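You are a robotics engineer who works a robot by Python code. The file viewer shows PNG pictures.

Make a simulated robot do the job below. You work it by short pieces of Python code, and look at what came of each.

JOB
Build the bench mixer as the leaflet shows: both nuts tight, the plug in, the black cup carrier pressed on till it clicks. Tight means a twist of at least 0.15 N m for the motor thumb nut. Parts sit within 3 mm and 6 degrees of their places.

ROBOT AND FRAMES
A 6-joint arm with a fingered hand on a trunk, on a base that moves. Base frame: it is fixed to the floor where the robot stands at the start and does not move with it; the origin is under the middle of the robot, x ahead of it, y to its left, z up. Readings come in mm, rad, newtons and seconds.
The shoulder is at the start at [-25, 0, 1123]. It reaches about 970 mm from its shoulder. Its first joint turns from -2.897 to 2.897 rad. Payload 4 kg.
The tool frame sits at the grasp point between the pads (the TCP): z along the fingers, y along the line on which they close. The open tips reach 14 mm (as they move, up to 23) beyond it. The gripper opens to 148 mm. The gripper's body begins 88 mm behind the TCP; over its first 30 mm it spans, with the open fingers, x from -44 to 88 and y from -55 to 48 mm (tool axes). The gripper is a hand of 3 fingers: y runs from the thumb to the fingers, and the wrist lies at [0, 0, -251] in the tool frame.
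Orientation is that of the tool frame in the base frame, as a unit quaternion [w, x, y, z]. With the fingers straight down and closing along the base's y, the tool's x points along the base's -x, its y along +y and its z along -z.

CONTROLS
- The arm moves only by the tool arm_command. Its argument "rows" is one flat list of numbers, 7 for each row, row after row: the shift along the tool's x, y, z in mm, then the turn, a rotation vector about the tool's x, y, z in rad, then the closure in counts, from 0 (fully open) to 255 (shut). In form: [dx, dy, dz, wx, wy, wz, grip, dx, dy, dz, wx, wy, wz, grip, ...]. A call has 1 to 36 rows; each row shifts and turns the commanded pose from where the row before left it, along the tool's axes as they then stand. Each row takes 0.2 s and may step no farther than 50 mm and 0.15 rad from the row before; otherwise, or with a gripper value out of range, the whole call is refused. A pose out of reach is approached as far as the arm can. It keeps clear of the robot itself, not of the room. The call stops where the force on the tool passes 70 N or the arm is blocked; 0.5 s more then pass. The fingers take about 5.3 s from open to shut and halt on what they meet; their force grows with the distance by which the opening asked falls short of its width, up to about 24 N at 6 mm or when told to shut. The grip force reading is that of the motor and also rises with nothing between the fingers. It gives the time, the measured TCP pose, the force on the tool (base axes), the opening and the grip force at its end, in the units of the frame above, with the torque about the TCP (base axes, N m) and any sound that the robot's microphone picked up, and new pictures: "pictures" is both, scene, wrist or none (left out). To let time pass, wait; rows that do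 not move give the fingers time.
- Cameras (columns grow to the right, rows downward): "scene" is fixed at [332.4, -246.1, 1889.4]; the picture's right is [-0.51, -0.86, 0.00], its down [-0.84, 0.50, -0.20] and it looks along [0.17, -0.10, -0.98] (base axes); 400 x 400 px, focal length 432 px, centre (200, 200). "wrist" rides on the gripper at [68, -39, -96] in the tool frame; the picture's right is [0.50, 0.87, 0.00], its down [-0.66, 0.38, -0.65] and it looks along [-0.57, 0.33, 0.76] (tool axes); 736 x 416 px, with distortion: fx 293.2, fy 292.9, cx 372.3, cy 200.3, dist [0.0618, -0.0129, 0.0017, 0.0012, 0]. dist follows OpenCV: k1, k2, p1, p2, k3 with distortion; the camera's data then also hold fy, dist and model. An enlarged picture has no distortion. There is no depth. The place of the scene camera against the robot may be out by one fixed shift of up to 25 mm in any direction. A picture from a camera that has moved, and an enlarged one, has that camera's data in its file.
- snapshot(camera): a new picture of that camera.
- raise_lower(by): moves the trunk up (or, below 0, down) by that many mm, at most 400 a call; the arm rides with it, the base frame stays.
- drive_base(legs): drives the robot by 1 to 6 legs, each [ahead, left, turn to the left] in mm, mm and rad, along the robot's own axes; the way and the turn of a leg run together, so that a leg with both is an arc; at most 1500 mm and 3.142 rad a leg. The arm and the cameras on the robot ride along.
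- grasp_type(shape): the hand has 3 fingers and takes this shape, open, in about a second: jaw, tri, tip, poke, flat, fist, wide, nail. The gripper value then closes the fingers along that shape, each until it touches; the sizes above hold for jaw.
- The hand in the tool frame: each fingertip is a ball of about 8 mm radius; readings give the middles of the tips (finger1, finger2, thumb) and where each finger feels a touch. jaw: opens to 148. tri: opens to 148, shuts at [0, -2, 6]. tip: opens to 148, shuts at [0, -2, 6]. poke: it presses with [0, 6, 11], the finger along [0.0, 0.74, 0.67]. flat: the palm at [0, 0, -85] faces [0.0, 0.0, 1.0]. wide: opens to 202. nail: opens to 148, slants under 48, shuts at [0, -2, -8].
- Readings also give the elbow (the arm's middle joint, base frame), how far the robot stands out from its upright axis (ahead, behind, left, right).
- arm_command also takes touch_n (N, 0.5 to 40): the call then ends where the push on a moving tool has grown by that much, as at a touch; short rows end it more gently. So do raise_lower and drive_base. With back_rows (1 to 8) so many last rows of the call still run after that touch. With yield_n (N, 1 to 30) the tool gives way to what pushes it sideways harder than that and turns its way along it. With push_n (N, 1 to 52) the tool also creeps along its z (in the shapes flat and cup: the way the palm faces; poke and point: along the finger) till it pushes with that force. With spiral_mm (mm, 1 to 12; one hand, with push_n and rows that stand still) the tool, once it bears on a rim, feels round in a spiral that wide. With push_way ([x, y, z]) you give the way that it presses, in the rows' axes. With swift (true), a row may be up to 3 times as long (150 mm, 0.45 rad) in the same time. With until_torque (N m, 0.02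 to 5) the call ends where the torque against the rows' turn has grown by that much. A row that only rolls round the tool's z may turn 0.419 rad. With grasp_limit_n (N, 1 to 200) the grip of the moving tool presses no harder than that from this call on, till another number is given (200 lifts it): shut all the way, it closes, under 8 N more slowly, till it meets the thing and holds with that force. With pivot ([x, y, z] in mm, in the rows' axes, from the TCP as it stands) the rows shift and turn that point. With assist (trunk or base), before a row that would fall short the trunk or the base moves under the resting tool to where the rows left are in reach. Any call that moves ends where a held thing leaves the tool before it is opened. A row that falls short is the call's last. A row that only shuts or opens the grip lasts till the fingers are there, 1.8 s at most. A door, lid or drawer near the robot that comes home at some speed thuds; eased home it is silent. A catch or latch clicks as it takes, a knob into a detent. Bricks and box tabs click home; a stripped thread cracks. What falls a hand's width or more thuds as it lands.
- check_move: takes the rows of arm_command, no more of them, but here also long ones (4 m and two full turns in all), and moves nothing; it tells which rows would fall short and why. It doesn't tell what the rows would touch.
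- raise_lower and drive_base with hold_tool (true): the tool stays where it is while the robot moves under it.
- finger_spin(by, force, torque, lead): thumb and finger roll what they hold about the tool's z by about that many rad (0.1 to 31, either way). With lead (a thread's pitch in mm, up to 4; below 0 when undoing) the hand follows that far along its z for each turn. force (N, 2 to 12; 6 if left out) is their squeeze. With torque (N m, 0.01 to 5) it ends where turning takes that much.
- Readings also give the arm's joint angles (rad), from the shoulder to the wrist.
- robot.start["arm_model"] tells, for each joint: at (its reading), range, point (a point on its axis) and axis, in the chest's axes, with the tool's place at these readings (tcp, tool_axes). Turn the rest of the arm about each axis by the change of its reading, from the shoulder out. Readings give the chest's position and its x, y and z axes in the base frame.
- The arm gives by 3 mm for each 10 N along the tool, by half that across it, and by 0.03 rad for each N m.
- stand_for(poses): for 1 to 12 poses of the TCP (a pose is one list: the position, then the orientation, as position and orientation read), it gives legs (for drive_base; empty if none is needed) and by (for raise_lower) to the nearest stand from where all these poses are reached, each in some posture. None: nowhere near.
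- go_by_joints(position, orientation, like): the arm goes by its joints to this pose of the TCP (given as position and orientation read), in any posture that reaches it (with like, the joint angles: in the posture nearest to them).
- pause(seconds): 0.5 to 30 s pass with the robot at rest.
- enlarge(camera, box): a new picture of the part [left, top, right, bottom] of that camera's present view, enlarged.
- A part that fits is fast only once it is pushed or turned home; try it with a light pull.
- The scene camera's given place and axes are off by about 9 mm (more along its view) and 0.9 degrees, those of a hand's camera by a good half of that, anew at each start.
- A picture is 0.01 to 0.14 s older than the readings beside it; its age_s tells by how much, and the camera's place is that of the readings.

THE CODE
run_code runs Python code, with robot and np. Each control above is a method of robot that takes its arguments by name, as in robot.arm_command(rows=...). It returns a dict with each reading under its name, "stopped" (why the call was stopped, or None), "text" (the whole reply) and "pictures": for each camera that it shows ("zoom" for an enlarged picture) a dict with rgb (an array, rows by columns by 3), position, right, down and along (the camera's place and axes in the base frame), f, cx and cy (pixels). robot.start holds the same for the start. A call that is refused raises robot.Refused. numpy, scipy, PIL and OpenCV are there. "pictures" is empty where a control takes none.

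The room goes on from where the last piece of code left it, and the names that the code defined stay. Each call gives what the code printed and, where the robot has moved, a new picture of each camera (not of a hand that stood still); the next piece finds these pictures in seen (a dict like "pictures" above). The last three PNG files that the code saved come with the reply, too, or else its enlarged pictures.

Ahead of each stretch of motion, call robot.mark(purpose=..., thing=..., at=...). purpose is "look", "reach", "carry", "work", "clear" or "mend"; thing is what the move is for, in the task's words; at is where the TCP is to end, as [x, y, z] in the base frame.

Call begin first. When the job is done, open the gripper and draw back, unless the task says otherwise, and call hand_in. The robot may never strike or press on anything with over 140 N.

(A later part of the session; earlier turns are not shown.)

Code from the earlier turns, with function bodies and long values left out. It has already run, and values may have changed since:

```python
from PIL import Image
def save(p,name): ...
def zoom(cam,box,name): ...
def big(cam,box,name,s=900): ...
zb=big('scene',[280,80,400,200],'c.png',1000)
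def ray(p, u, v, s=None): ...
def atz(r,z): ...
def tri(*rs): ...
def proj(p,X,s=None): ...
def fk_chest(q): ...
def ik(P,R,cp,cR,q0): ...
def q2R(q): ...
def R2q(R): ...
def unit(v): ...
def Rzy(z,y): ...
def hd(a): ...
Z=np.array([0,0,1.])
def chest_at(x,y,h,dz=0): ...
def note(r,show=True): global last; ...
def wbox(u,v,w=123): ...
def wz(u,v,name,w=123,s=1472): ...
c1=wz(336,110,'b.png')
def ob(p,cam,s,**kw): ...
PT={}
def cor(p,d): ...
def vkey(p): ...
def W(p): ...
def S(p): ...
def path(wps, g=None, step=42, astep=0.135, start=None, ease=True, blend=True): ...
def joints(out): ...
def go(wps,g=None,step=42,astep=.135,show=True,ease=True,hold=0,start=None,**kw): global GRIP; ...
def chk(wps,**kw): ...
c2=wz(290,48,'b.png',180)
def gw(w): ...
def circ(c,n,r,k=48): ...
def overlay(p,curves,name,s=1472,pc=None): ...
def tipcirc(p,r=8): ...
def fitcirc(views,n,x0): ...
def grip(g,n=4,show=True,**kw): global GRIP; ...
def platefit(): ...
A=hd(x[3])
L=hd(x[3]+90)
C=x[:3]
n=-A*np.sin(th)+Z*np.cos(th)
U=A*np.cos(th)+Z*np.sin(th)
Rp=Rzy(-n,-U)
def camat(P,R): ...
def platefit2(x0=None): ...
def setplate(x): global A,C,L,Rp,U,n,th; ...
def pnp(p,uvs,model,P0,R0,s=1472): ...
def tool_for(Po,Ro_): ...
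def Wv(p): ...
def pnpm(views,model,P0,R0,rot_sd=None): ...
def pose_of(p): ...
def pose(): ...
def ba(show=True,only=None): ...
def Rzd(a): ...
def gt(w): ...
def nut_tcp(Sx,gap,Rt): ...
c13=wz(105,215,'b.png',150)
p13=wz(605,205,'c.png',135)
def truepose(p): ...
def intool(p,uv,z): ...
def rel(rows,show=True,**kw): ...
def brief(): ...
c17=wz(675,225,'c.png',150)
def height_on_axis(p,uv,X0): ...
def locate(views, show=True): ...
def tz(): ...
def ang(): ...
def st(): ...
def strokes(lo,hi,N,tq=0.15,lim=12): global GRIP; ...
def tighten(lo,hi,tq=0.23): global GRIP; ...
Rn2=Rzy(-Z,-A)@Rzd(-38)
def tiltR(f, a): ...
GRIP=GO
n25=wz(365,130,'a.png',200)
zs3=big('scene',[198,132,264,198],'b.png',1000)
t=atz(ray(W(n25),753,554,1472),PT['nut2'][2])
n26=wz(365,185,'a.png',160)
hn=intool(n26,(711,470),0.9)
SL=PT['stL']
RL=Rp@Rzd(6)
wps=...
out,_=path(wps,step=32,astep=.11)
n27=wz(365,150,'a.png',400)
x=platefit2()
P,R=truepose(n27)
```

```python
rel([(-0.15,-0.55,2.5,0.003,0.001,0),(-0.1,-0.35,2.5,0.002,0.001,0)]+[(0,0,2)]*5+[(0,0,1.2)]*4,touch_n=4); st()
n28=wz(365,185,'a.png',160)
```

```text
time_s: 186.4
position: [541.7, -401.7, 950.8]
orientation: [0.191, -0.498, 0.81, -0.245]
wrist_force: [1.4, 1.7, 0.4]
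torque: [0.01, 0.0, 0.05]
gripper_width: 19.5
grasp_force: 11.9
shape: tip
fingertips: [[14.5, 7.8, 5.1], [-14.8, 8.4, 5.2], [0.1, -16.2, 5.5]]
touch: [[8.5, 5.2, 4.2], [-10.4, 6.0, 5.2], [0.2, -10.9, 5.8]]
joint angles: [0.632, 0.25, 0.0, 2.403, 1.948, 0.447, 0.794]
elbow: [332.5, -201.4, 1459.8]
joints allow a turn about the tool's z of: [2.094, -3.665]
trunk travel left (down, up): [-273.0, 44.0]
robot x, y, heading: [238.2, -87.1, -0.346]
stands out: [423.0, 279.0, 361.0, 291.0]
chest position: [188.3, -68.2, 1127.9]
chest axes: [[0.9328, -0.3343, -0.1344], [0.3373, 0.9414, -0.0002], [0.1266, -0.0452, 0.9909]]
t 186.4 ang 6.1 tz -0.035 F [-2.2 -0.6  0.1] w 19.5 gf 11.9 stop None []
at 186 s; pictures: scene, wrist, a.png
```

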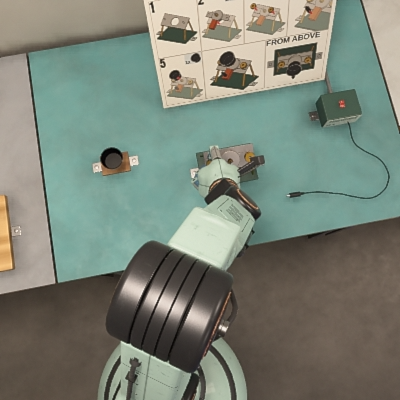

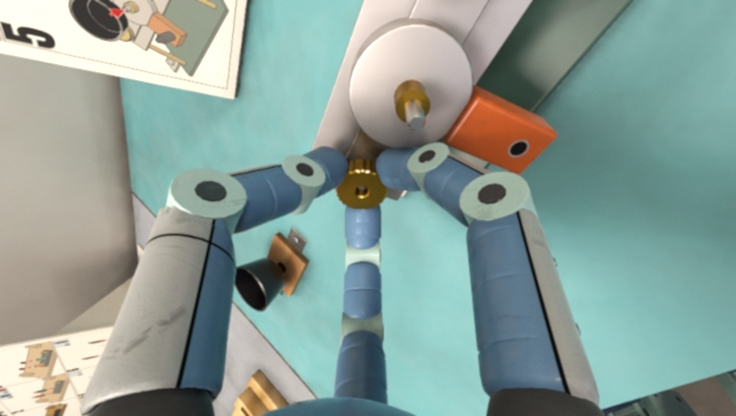

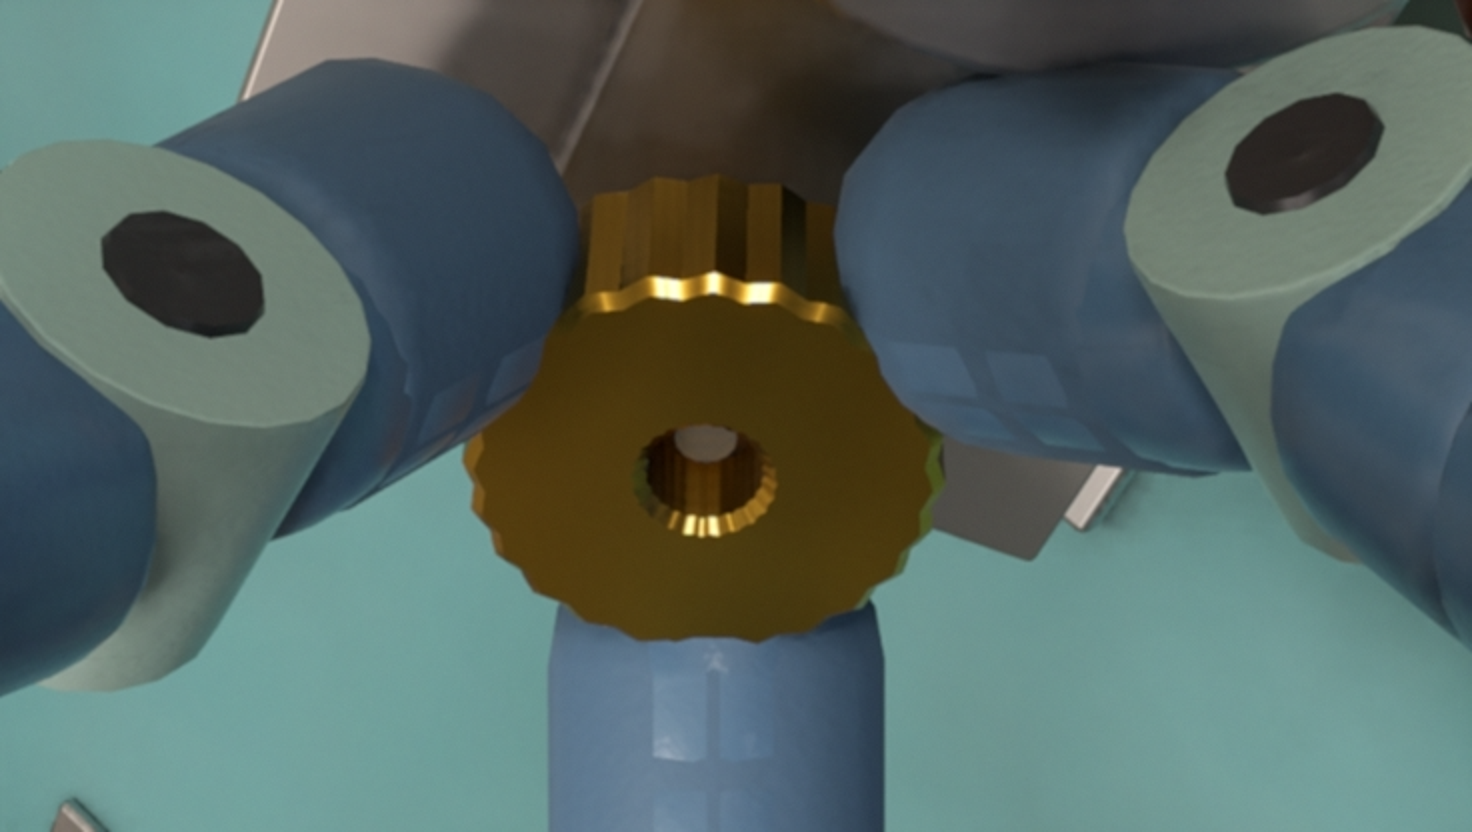

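```python
robot.mark(purpose='work',thing='second thumb nut',at=[float(v) for v in PT['stL']+2*n])
b=np.radians(54-ang())
rel([(-0.1,0,0.2,0,0,b/4)]*4,until_torque=0.15,show=False); st()
GO=gt(25.5)
strokes(9,54,3)
n29=wz(365,185,'a.png',160)
```

```text
t 187.5 ang 53.8 tz 0.018 F [-0.3 -0.   0.4] w 19.5 gf 12.3 stop None []
t 191.2 ang 54.2 tz -0.056 F [ 0.5 -0.4 -0.2] w 19.8 gf 8.2 stop None []
t 194.9 ang 54.1 tz -0.045 F [ 1.7 -1.2 -0.7] w 19.9 gf 8.7 stop None []
t 198.5 ang 53.9 tz -0.028 F [ 0.1 -0.2  0. ] w 20.7 gf 12.2 stop None []
at 198 s; pictures: scene, wrist, a.png
```

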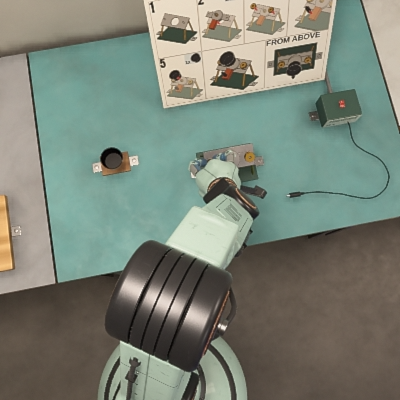

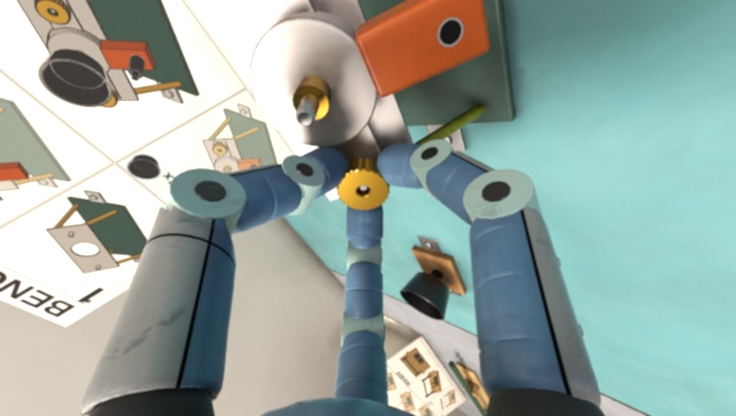

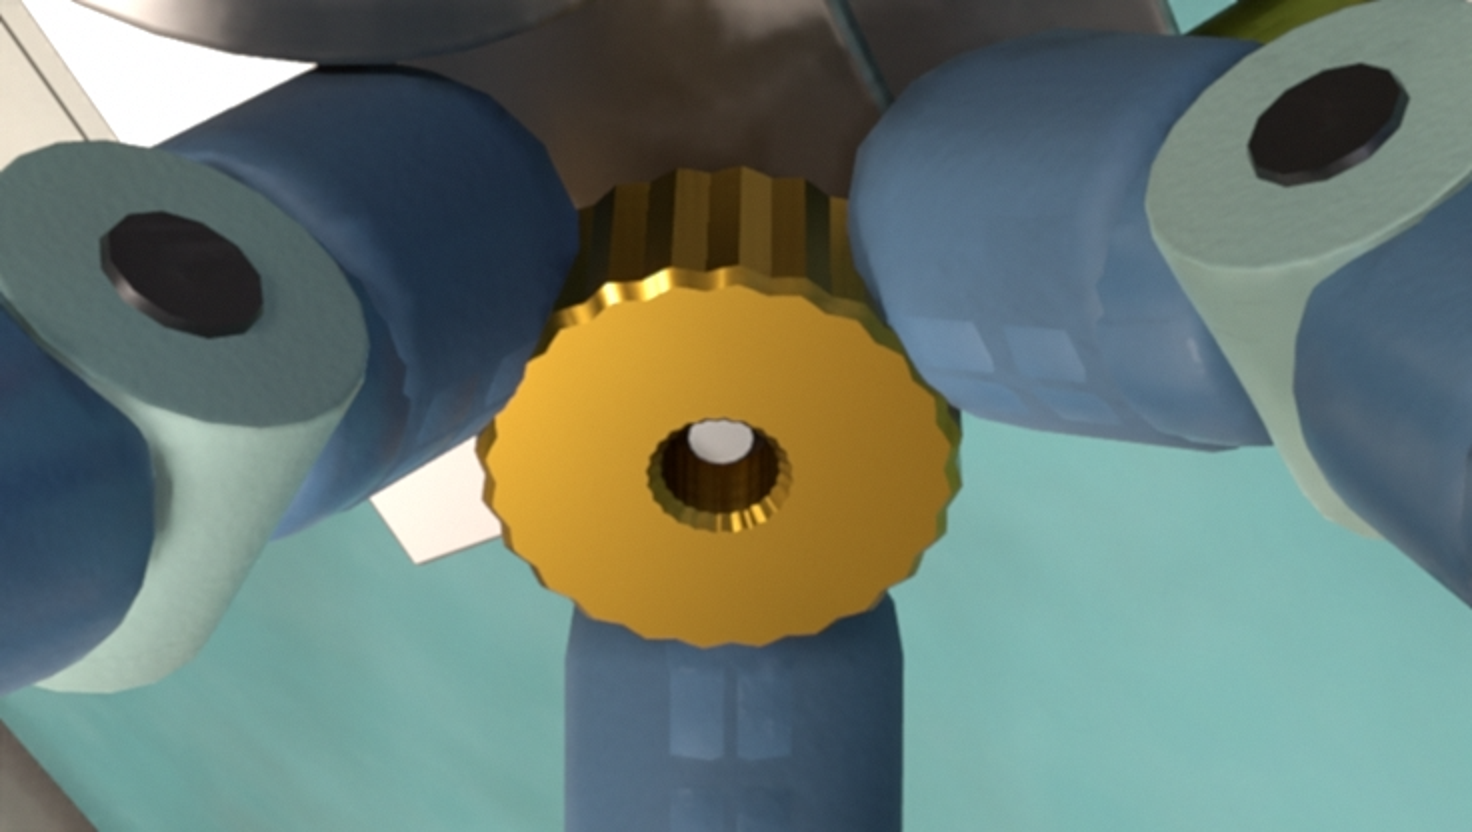

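```python
def strokes(lo,hi,N,tq=0.15,lim=12,up=0.0):
    global GRIP
    for i in range(N):
        a=np.radians(lo-ang())
        rel([(0,0,0,0,0,0,GO),(0,0,-up/2,0,0,a/2,GO),(0,0,-up/2,0,0,a/2,GO),(0,0,0,0,0,0,255)],show=False,grasp_limit_n=lim); GRIP=255
        if last['stopped'] or not 16<last['gripper_width']<23: st(); return
        b=np.radians(hi-ang())
        rel([(0,0,0.8*b/4/6.283,0,0,b/4)]*4,until_torque=tq,show=False); st()
        if last['stopped'] or abs(tz())>.09 or np.linalg.norm(last['wrist_force'])>7: return
strokes(9,54,14,up=0.1)
n30=wz(365,185,'a.png',160)
```

```text
t 201.8 ang 54.2 tz -0.045 F [-0.7  1.1 -0.6] w 20.8 gf 8.7 stop None []
t 205.5 ang 54.0 tz -0.009 F [-1.3  0.7  0.3] w 19.9 gf 8.7 stop None []
t 209.3 ang 53.9 tz -0.013 F [ 0.3  1.3 -1.4] w 19.6 gf 8.3 stop None []
t 213.1 ang 54.0 tz -0.081 F [ 0.7 -0.7 -0.7] w 18.6 gf 12.2 stop None []
t 216.7 ang 54.2 tz -0.016 F [-1.2 -0.3  0.6] w 20.1 gf 8.3 stop None []
t 220.4 ang 54.1 tz -0.004 F [ 0.5 -0.3  0.1] w 20.5 gf 8.0 stop None []
t 224.1 ang 54.5 tz -0.047 F [-1.3  0.1  0.6] w 18.0 gf 12.0 stop None []
t 227.8 ang 54.6 tz -0.026 F [-0.6 -2.5  1.3] w 16.9 gf 12.1 stop None []
t 231.7 ang 53.9 tz -0.019 F [ 0.8 -1.1 -0.9] w 19.8 gf 8.6 stop None []
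t 235.5 ang 54.3 tz -0.005 F [-2.8 -0.4  1.3] w 19.2 gf 11.8 stop None []
t 239.2 ang 54.0 tz 0.000 F [-0.1  0.2  0.6] w 17.8 gf 9.1 stop None []
t 242.7 ang 53.9 tz -0.002 F [-0.1 -2.   2.4] w 19.3 gf 12.1 stop None []
t 246.7 ang 54.1 tz -0.046 F [-1.7  1.9  0.6] w 19.6 gf 9.9 stop None []
t 250.1 ang 53.9 tz -0.003 F [ 0.3 -0.4  0.9] w 19.2 gf 12.0 stop None []
at 250 s; pictures: scene, wrist, a.png
```

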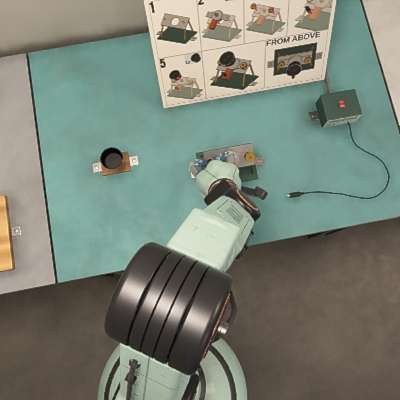

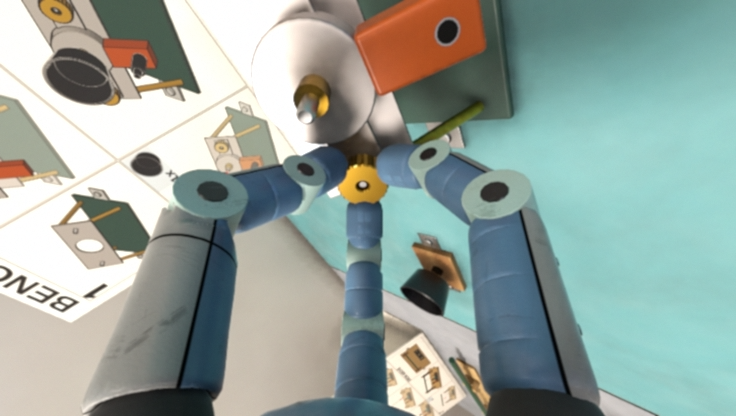

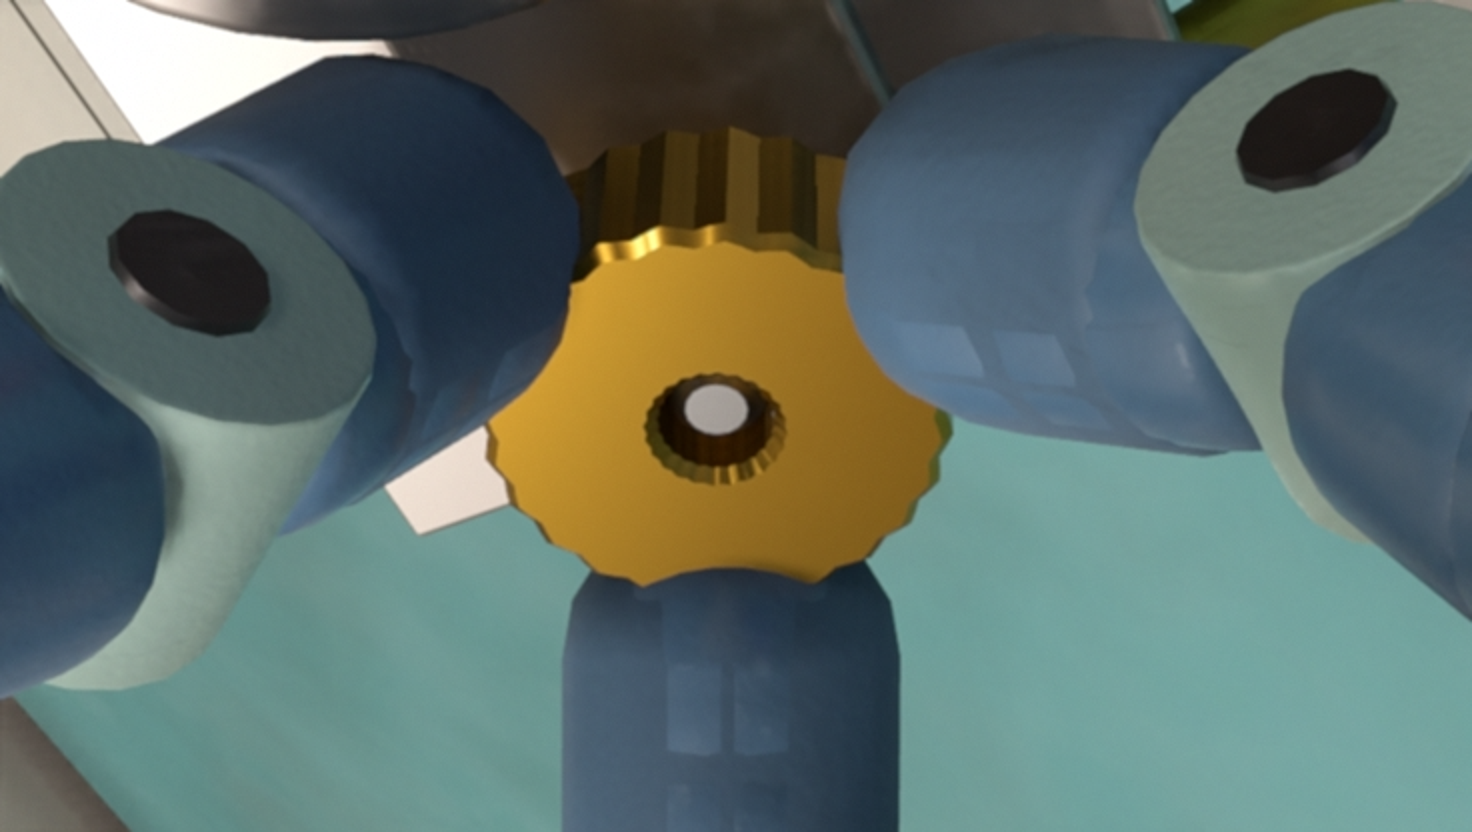

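```python
strokes(9,53,2,up=-0.9)
strokes(9,53,7,up=-0.05)
n31=wz(365,185,'a.png',160)
```

```text
t 253.7 ang 53.0 tz -0.024 F [ 0.   0.3 -0.6] w 19.0 gf 7.6 stop None []
t 257.4 ang 52.9 tz -0.026 F [-2.  -1.9  1.7] w 18.4 gf 12.3 stop None []
t 261.3 ang 53.0 tz -0.017 F [-4.9 -0.5 -0.6] w 19.1 gf 11.7 stop None []
t 266.1 ang 52.9 tz 0.010 F [-1.1 -1.2  1.2] w 18.4 gf 11.9 stop None []
t 269.8 ang 53.0 tz -0.022 F [ 0.2 -3.2  1.8] w 17.8 gf 12.3 stop None []
t 273.5 ang 53.6 tz -0.014 F [-2.2  0.   1.6] w 17.4 gf 12.1 stop None []
t 277.4 ang 52.7 tz -0.037 F [-0.4 -1.3  0.2] w 18.3 gf 12.3 stop None []
t 280.9 ang 52.8 tz -0.036 F [ 1.3 -1.3 -0.1] w 18.0 gf 12.2 stop None []
t 284.7 ang 53.0 tz -0.076 F [ 0.8 -1.9  1.7] w 18.7 gf 12.0 stop None []
at 285 s; pictures: scene, wrist, a.png
```

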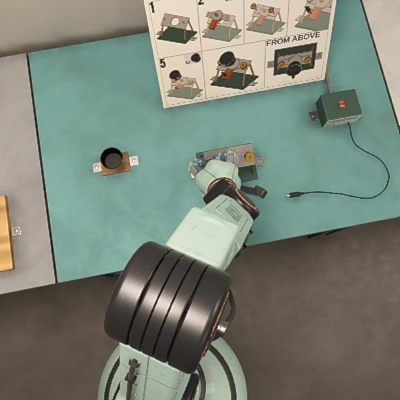

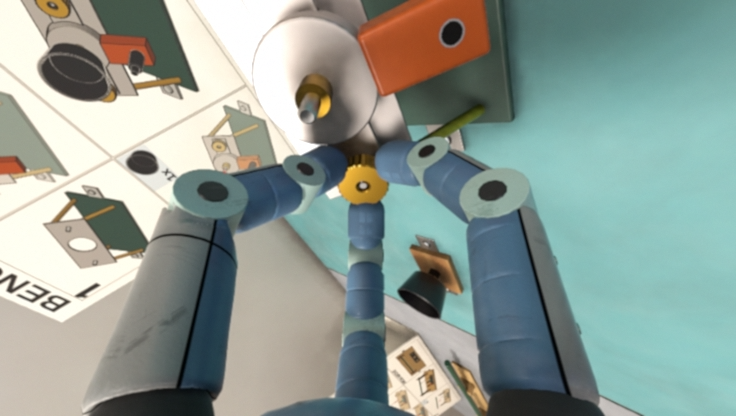

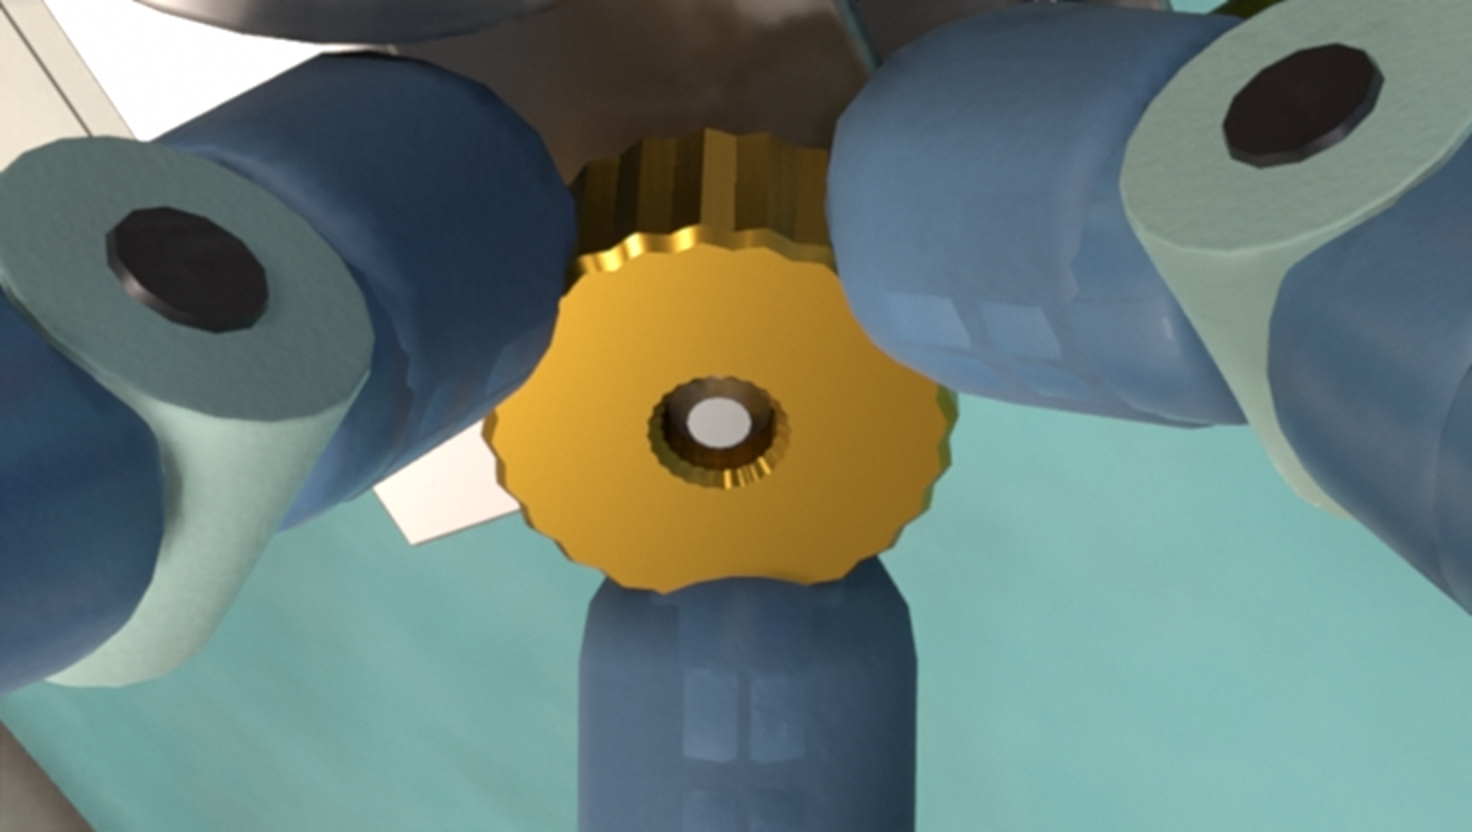

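```python
def tighten(lo,hi,tq=0.23,d=(0,0,0)):
    global GRIP
    a=np.radians(lo-ang())
    rel([(0,0,0,0,0,0,GO),(*d,0,0,a/2,GO),(0,0,0,0,0,a/2,GO),(0,0,0,0,0,0,255),(0,0,0,0,0,0,255)],show=False,grasp_limit_n=200); GRIP=255; st()
    b=np.radians(hi-ang()); k=int(b/.05)+1
    rel([(0,0,0,0,0,b/k)]*k,until_torque=tq); st()
tighten(10,52,0.22,(0.3,-0.5,0.3))
n32=wz(365,185,'a.png',160)
```

```text
t 287.1 ang 10.0 tz -0.019 F [-0.9 -0.3  0.2] w 17.6 gf 23.4 stop None []
time_s: 293.1
position: [543.5, -401.4, 950.5]
orientation: [0.264, -0.17, 0.936, -0.16]
wrist_force: [0.3, -0.3, -0.2]
torque: [-0.12, 0.02, 0.16]
gripper_width: 17.8
grasp_force: 24.0
shape: tip
fingertips: [[14.3, 7.4, 4.6], [-14.1, 8.6, 6.5], [-0.8, -14.7, 4.9]]
touch: [[9.1, 6.3, 5.0], [-11.1, 5.1, 5.9], [0.4, -11.0, 4.5]]
joint angles: [0.627, 0.25, 0.0, 2.402, 1.955, 0.442, 1.534]
elbow: [334.7, -200.3, 1460.8]
joints allow a turn about the tool's z of: [1.396, -4.538]
trunk travel left (down, up): [-273.0, 44.0]
robot x, y, heading: [238.1, -87.1, -0.346]
stands out: [416.0, 279.0, 361.0, 296.0]
chest position: [188.1, -68.3, 1127.8]
chest axes: [[0.9328, -0.3343, -0.1344], [0.3374, 0.9414, 0.0], [0.1265, -0.0454, 0.9909]]
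stopped in row 15: the torque grew by the amount asked; the commanded pose is now the measured one
t 293.1 ang 48.6 tz -0.200 F [-0.  -0.3  0.4] w 17.8 gf 24.0 stop stopped in row 15: the torque grew by the amount asked; the commanded pose is now the measured one []
at 293 s; pictures: scene, wrist, a.png
```

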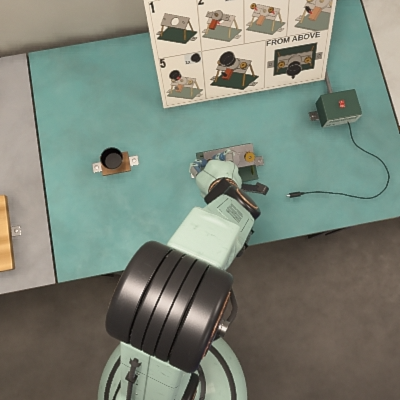

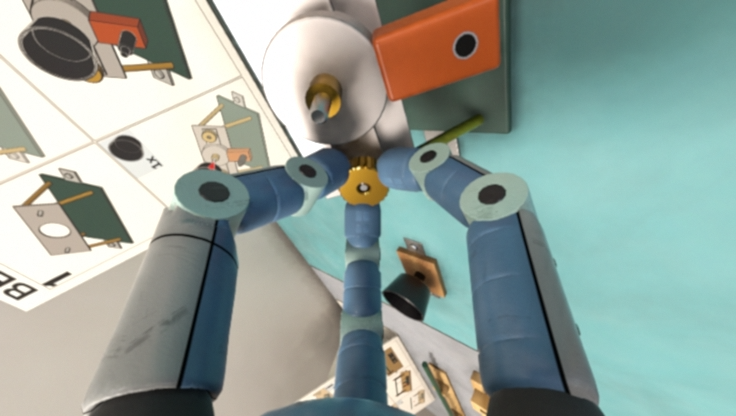

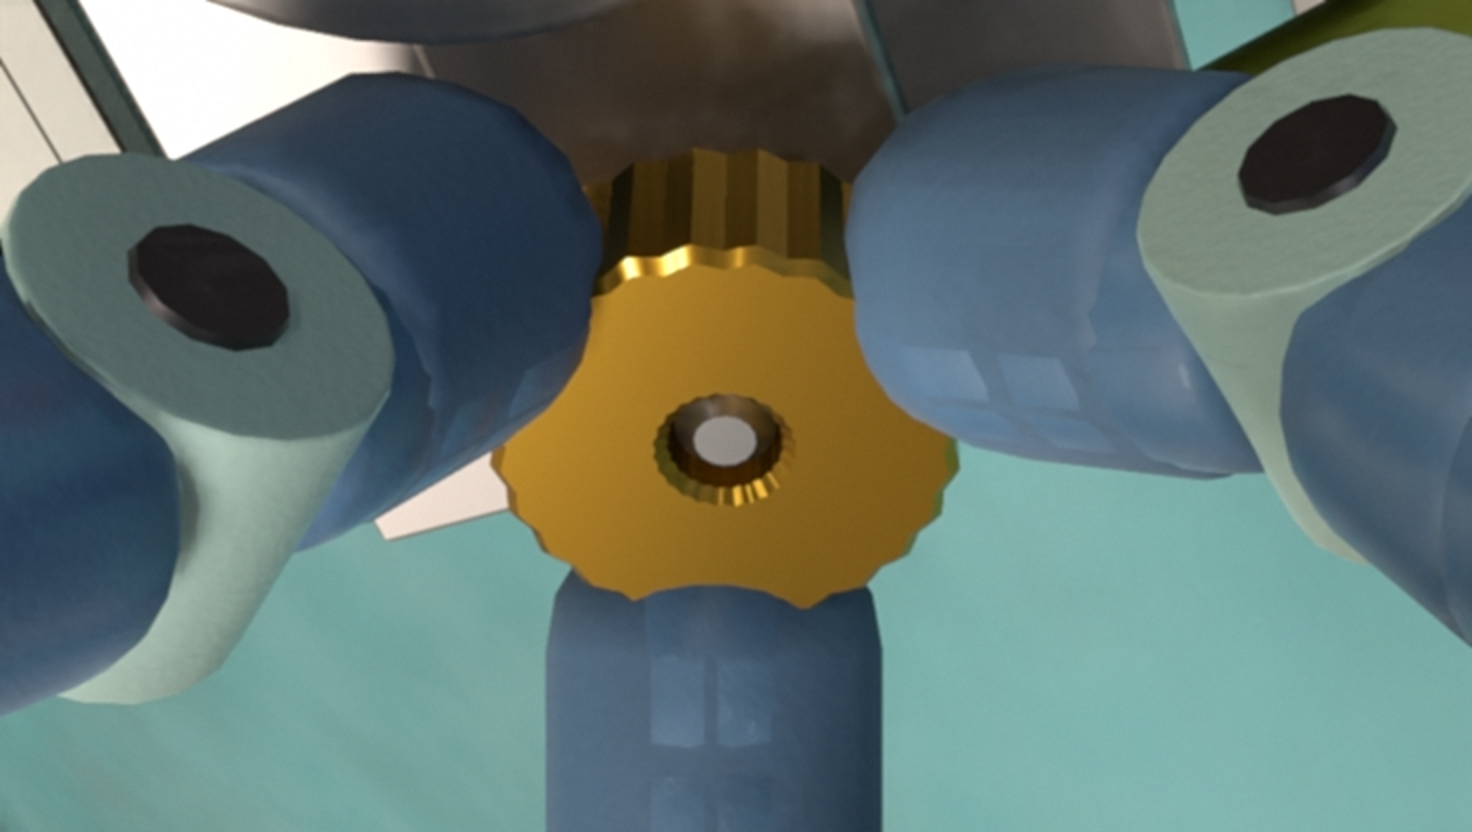

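```python
for i in range(2):
    note(robot.pause(seconds=0.5),False); st()
k32=wz(390,110,'a.png',330)
for k in ('gtip','gb0','gb1','gb2'): print(k,PT[k])
gd=unit((PT['gtip']-PT['gb2'])*[1,1,0]); print(gd,[(PT[k]-PT['gb0'])@gd for k in ('gtip','gb1','gb2')])
g0=PT['gb0']
overlay(p13,[circ(g0,gd,5.5),circ(g0-26*gd,gd,5.5),circ(g0-26*gd,gd,3.7),circ(g0-36.5*gd,gd,2.5),circ(g0,gd,2.75),circ(g0+9*gd,gd,1.5)],'b.png',pc=Wv(p13))
zbs=S(zb)
cab=[(203,942),(300,933),(400,940),(520,950),(620,972),(720,988),(780,980),(840,945),(885,885),(907,810),(895,750),(850,680),(790,635),(700,590),(630,540),(595,470),(583,400)]
cab=np.array([atz(ray(zbs,u,v,1000),863.5) for u,v in cab]); 
fl=atz(ray(zbs,356,395,1000),861.5); o,d=ray(zbs,568,350,1000); ex=o+d*((fl-o)@A)/(d@A); print('exit',ex)
cab=np.vstack([cab,ex]); print('len',np.linalg.norm(np.diff(cab,axis=0),axis=1).sum())
for h in (37,50,70): print(h,np.linalg.norm(PT['sock2']+h*n-ex))
```

```text
t 293.6 ang 48.7 tz -0.209 F [ 0.1 -0.7 -0. ] w 17.8 gf 24.5 stop None []
t 294.1 ang 48.7 tz -0.227 F [ 0.4 -0.4 -0.1] w 17.8 gf 24.0 stop None []
gtip [ 400.018 -531.01   867.299]
gb0 [ 396.389 -539.001  866.817]
gb1 [ 386.548 -562.762  867.492]
gb2 [ 382.256 -572.533  866.61 ]
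[0.393 0.919 0.   ] [np.float64(8.774131611334004), np.float64(-25.716096963685665), np.float64(-36.387703954059816)]
exit [ 475.884 -771.17   867.768]
len 422.800326678208
37 358.6865901237919
50 364.0267629830088
70 372.97861135290435
at 294 s; pictures: scene, wrist, a.png, b.png
```

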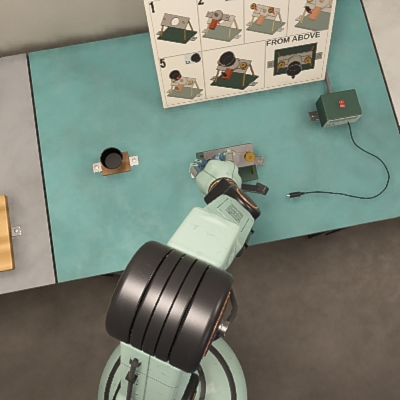

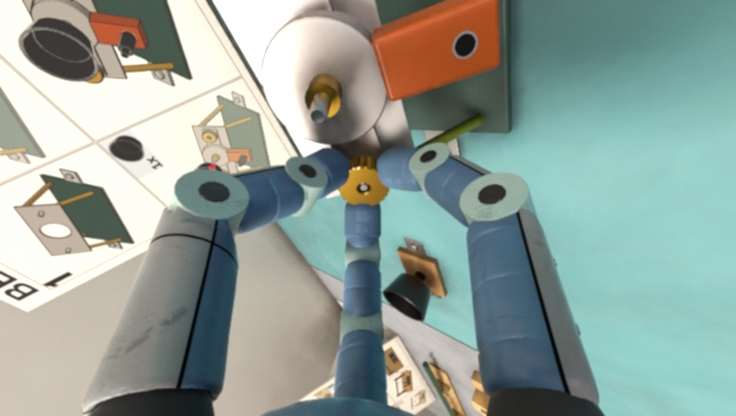

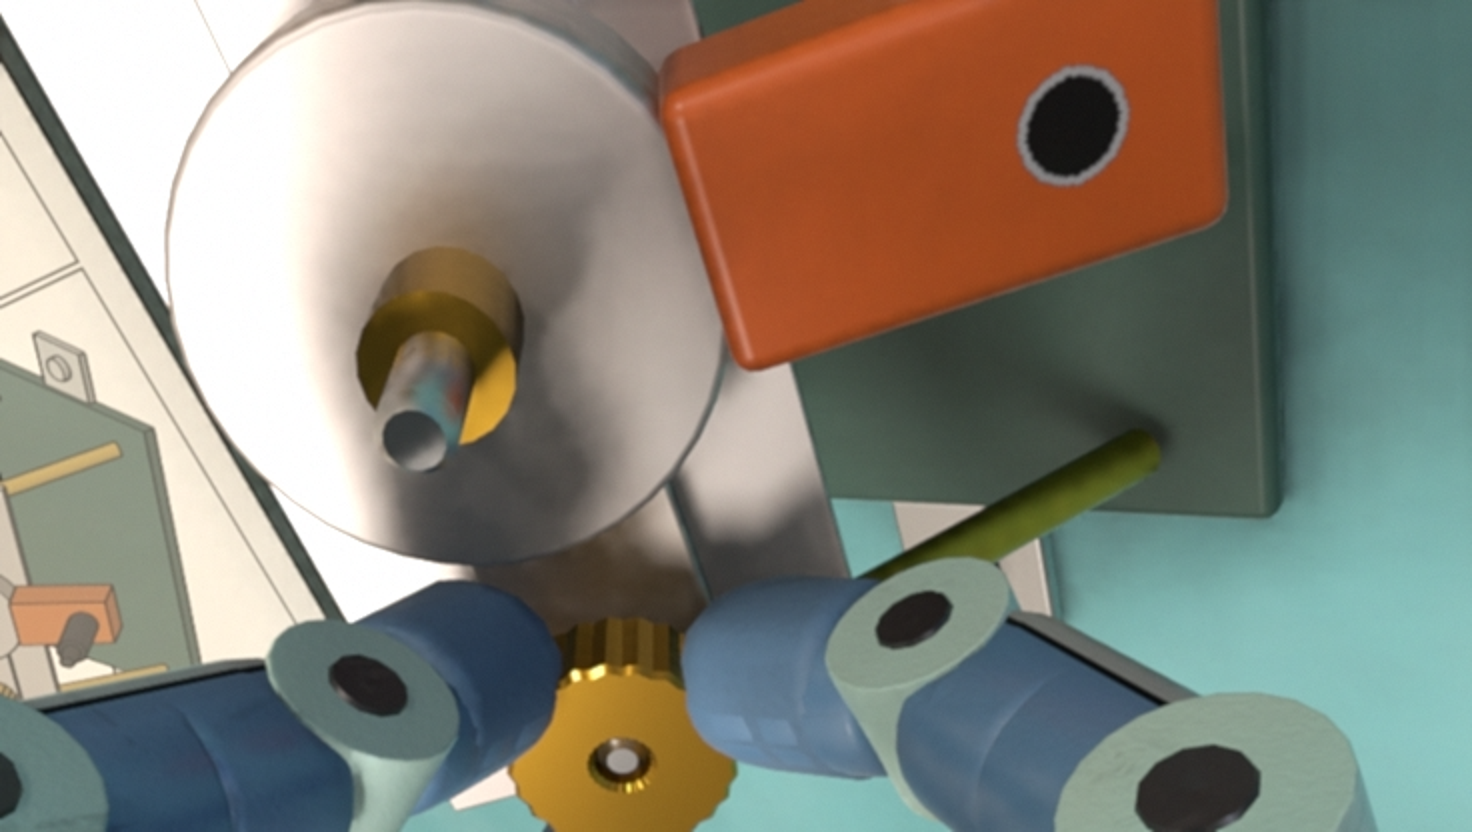

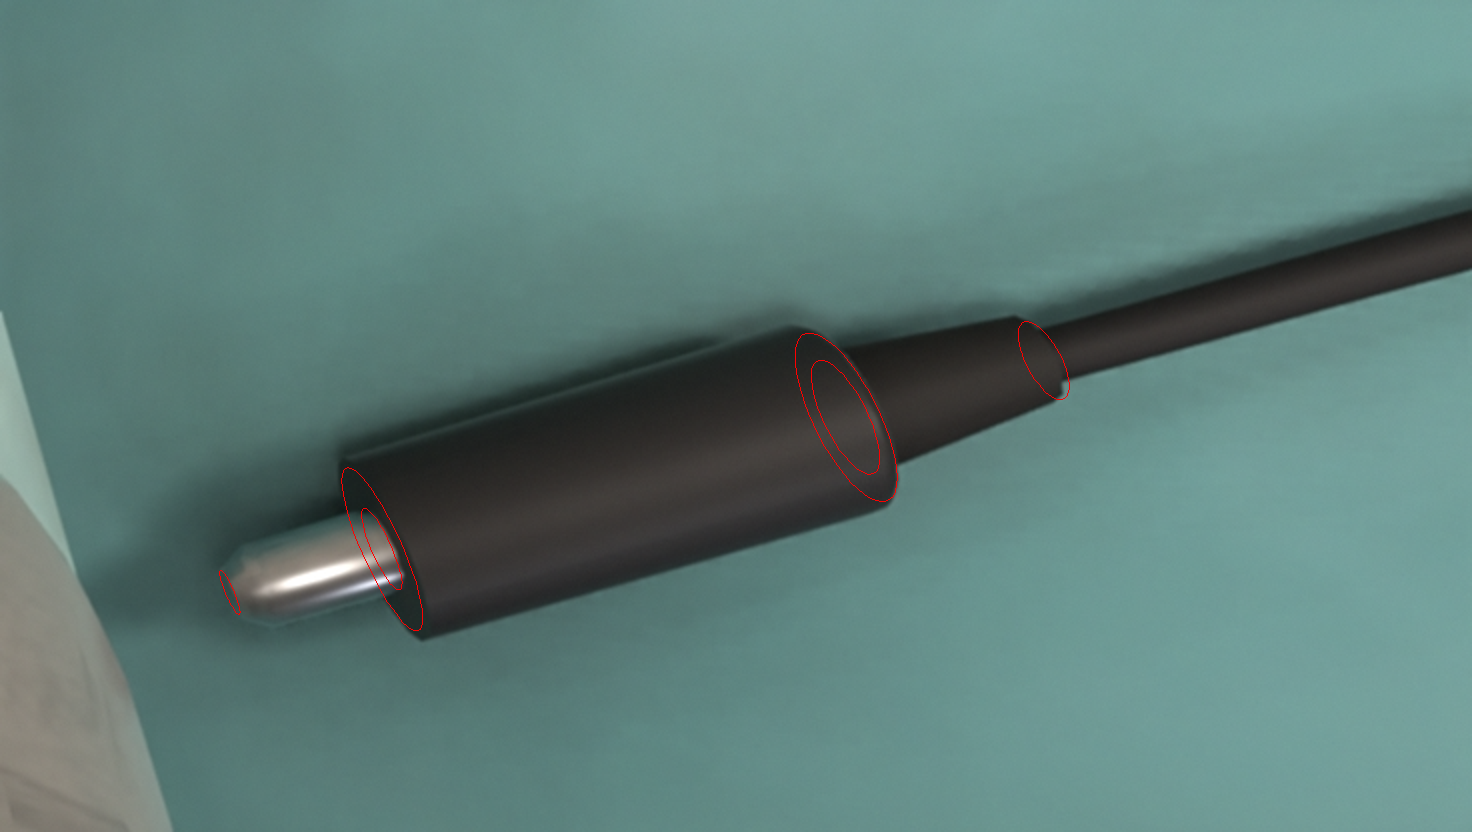

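```python
ob(k32,'w',1472,shaft2=(415,440),sock2=(1073,126),stL=(622.5,760.5),pBL=(458,808))
ba(only=['shaft2','sock2','gb0','gtip']); x=platefit2(); setplate(x)
wv2=robot.snapshot(camera='wrist')['pictures']['wrist']
def rtool(p,uv,s=None):
    P,R=pose_of(p); o,d=ray(W(p),*uv,s); return R.T@(o-P),R.T@d
for nm,uv,xx in (('distal',(307,172),9),('mid',(211,191),11),('mid out',(176,192),11),('mid in',(247,196),11),('prox out',(90,400),12),('prox in',(215,385),12)):
    o,d=rtool(wv2,uv); print(nm,o+d*(xx-o[0])/d[0])
# finger2 widths
e=np.array([-.866,.5,0]); tt=np.array([.5,.866,0])
for nm,uvs,rr in (('tip',((345,220),(380,220)),16),('distal',((345,255),(380,255)),28),('mid',((341,325),(384,325)),50)):
    print(nm,[ (lambda X:(round(X@tt,1),round(X[2],1)))(o+d*(rr-o@e)/(d@e)) for o,d in [rtool(wv2,uv) for uv in uvs]])
save(wv2,'a.png'); Image.open('a.png').resize((1472,832),Image.BICUBIC).save('a.png')
h=big('scene',[170,130,280,240],'b.png',1000)
cup=fitcirc([(Wv(c1),1472,[(700,335),(487,520),(931,570),(725,748)]),(Wv(c2),1472,[(545,227),(338,440),(862,555),(655,769)]),(Wv(c13),1472,[(320,219),(187,410),(563,555),(430,752)]),(Wv(c17),1472,[(561,664),(1380,715),(880,629),(1100,753)])],Z,[689,-217,925,26]); print(cup)
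```

```text
cost 180.7795700971203 n 185
scene [-13.935   2.51   -8.013] [-5.046 12.88  13.148]
wrist [ 3.711  0.778 -6.181] [ 1.106  5.192 -0.135] sd [0.211 0.685 0.65 ] [0.833 0.986 1.074]
gb0 [ 396.426 -538.996  866.673] [0.599 0.492 1.171]
gtip [ 400.055 -531.005  867.155] [0.547 0.465 0.955]
shaft2 [ 518.796 -440.099  962.7  ] [0.498 0.263 0.814]
sock2 [ 491.244 -429.801  919.883] [0.457 0.289 0.824]
  res w pFR [ 570.4 -416.9 1159.6] [-3.119  0.165]
  res w pBR [ 570.4 -416.9 1159.6] [ 3.716 -7.959]
  res w pBL [ 466.6 -494.2 1074.6] [-4.308 -3.417]
  res w pBR [ 482.2 -502.2 1046.7] [1.376 3.415]
  res w pFR [ 482.2 -502.2 1046.7] [ 1.614 -3.187]
  res w pBL [ 482.2 -502.2 1046.7] [3.888 1.287]
[ 537.871 -448.224  935.491  -20.767    0.627   57.786   25.735   16.3     45.002] 35.92220496217683 7.664558156025123
distal [  9.    -27.105 -14.921]
mid [ 11.    -49.206 -41.572]
mid out [ 11.    -55.293 -45.728]
mid in [ 11.    -41.117 -38.725]
prox out [ 12.    -46.841 -86.569]
prox in [ 12.    -32.16  -82.889]
tip [(np.float64(-8.5), np.float64(-1.4)), (np.float64(8.2), np.float64(-1.4))]
distal [(np.float64(-8.3), np.float64(-12.7)), (np.float64(8.2), np.float64(-12.7))]
mid [(np.float64(-9.8), np.float64(-35.2)), (np.float64(9.9), np.float64(-35.2))]
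(array([ 689.589, -216.709,  912.169,   27.184]), np.float64(0.7630374950433598))
at 294 s; pictures: a.png, b.png
```

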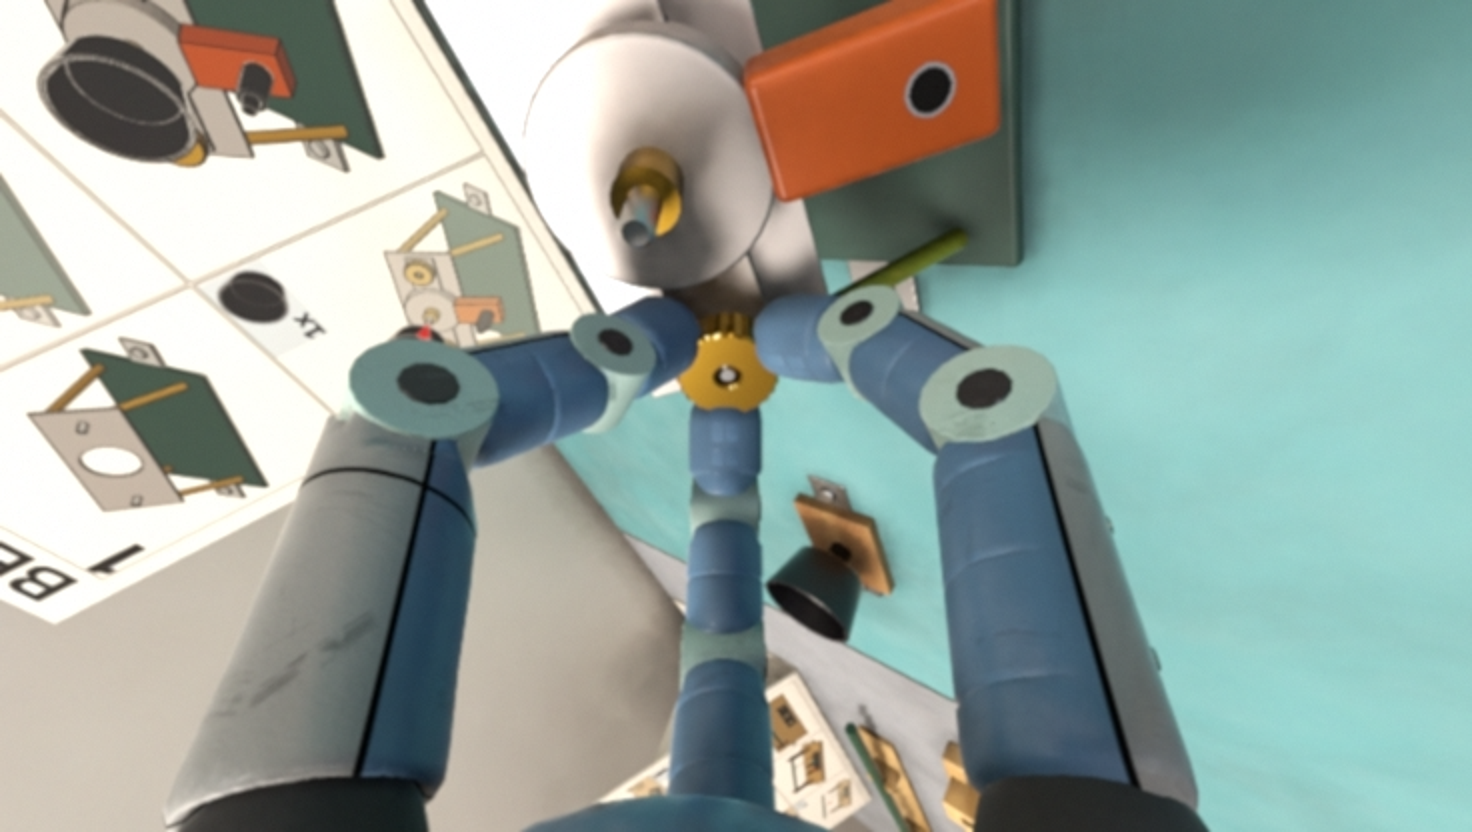

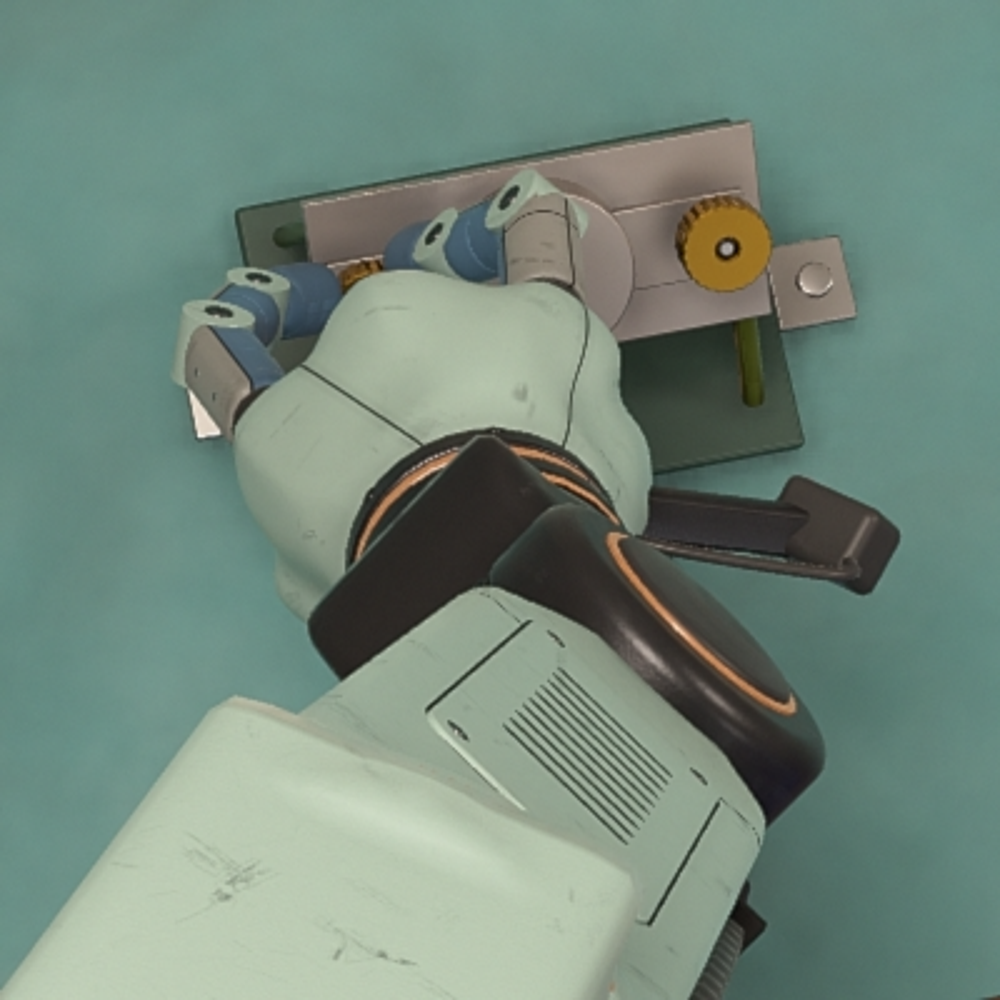

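```python
def boxpts(c,Rb,h,st=2.):
    g=[np.linspace(-a,a,max(2,int(2*a/st)+1)) for a in h]
    X=np.array(np.meshgrid(*g)).reshape(3,-1).T; X=X[(np.abs(np.abs(X)-h)<1e-6).any(1)]
    return c+X@Rb.T
def cylpts(c,ax,r,h0,h1):
    return np.vstack([circ(c+h*ax,ax,rr) for h in np.linspace(h0,h1,6) for rr in (r,r*.6,r*.2)])
Cm=C+Rp@[-0.9,0.9,0]; RT=np.c_[A,L,Z]; Cb=(PT['sbL']+PT['sbR'])/2
OB=dict(plate=boxpts(C-1.5*n,Rp,np.array([58,26,1.5])),body=cylpts(Cm,n,23,0,12),shaft=np.vstack([cylpts(Cm,n,6,12,23),cylpts(Cm,n,3,23,34)]),
 box=boxpts(Cm+Rp@[0,41,-8.5],Rp,np.array([10,18,8.5]),1.),nutL=cylpts(C+45*L,n,11.5,8,17),nutR=cylpts(C-45*L,n,11.5,8,17),
 base=boxpts(np.r_[Cb[:2],864],RT,np.array([46,70,3]),4),cup=cylpts(np.array([689.6,-216.7,861]),Z,27,0,51),
 leg=np.linspace(C+52*L-21*U,np.r_[Cb[:2],867]+58*L-36*A,20))
def handcaps(r=15):
    caps={}
    for nm,a in (('f1',30),('f2',150),('th',270)):
        e=np.array([np.cos(np.radians(a)),np.sin(np.radians(a)),0]); p=[e*r+6*Z,e*(r+11)-15*Z,e*(33+r)-42*Z,e*38-88*Z]
        caps[nm+'d']=(p[0],p[1],8.8); caps[nm+'m']=(p[1],p[2],11); caps[nm+'p']=(p[2],p[3],13)
    caps['palm']=(-115*Z,-125*Z,52); caps['wr']=(-150*Z,-251*Z,50); caps['cam']=(np.array([72,-41,-100.]),np.array([72,-41,-105.]),22)
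    return caps
def clear(P,R,r=15,k=4):
    res=[]
    for nm,(a,b,rad) in handcaps(r).items():
        a=P+R@a; b=P+R@b
        res.append((round(min(a[2],b[2])-rad-861,1),nm,'table'))
        for on,X in OB.items():
            t=np.clip((X-a)@(b-a)/((b-a)@(b-a)),0,1); res.append((round(float(np.linalg.norm(X-a-t[:,None]*(b-a),axis=1).min()-rad),1),nm,on))
    return [(float(a),b,c) for a,b,c in sorted(res)[:k]]
gam=np.radians(7); ax_t=np.array([np.cos(gam),np.sin(gam),0])   # plug's rear direction in the tool
face_t=np.array([0,-3.7,8.2])-21.5*ax_t
def plug_pose(psi,gap,ax_t=ax_t,face_t=face_t):
    zt=-(L*np.cos(np.radians(psi))+U*np.sin(np.radians(psi)))
    z0=unit(Z-ax_t*(ax_t@Z))
    R=np.c_[n,np.cross(zt,n),zt]@np.c_[ax_t,np.cross(z0,ax_t),z0].T
    return PT['sock2']+gap*n-R@face_t,R
cp=np.array(last['chest position']); cR=np.array(last['chest axes']).T
for psi in (-5,0,10,20,30):
    P,R=plug_pose(psi,0); print(psi,clear(P,R),clear(P,R,22,3)); print('   ',ik(P,R,cp,cR,[0,.7,0,2.2,1.5,1.4,1]),(P-251*R[:,2]))
```

```text
-5 [(-0.1, 'f2d', 'box'), (3.1, 'thp', 'nutL'), (4.8, 'f2m', 'box'), (5.1, 'thm', 'nutL')] [(-0.7, 'f2d', 'box'), (2.1, 'thp', 'nutL'), (4.0, 'f2p', 'table')]
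    (array([-0.054, -3.501,  0.   ,  4.53 ,  1.517, -1.549,  0.097]), 5.476486418617428e-13) [ 550.768 -176.56   922.259]
0 [(-0.7, 'f2d', 'box'), (2.9, 'thp', 'nutL'), (4.9, 'f2m', 'box'), (4.9, 'thm', 'nutL')] [(-0.9, 'f2d', 'box'), (2.0, 'thp', 'nutL'), (4.1, 'thm', 'nutL')]
    (array([-0.054, -3.565,  0.   ,  4.563,  1.534, -1.633,  0.065]), 4.4196213365377e-13) [ 568.327 -181.821  935.505]
10 [(-1.3, 'f2d', 'box'), (2.9, 'thp', 'nutL'), (4.9, 'thm', 'nutL'), (5.7, 'f2m', 'box')] [(-1.7, 'f2d', 'box'), (2.1, 'thp', 'nutL'), (4.1, 'thm', 'nutL')]
    (array([ 3.101, -1.044,  0.   ,  4.638,  1.791,  1.541, -1.383]), 4.0785010598701143e-13) [ 601.28  -197.846  961.944]
20 [(-1.1, 'f2d', 'box'), (3.0, 'thp', 'nutL'), (5.3, 'thm', 'nutL'), (7.2, 'f2m', 'box')] [(-3.1, 'f2d', 'box'), (3.0, 'thm', 'shaft'), (3.0, 'thp', 'nutL')]
    (array([ 3.13 , -1.002,  0.   ,  4.723,  1.941,  1.522, -1.517]), 4.0865308295785497e-13) [ 630.524 -220.781  987.645]
30 [(-0.5, 'f2d', 'box'), (0.7, 'thm', 'shaft'), (5.3, 'thp', 'nutL'), (5.6, 'palm', 'nutL')] [(-4.7, 'thm', 'shaft'), (-3.9, 'f2d', 'box'), (1.4, 'thd', 'shaft')]
    (array([ 3.17 , -2.566,  0.   ,  1.889,  1.505,  2.085,  2.868]), 3.166206424368371e-13) [ 655.171 -249.928 1011.828]
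at 294 s; pictures: none, as the robot has not moved
```

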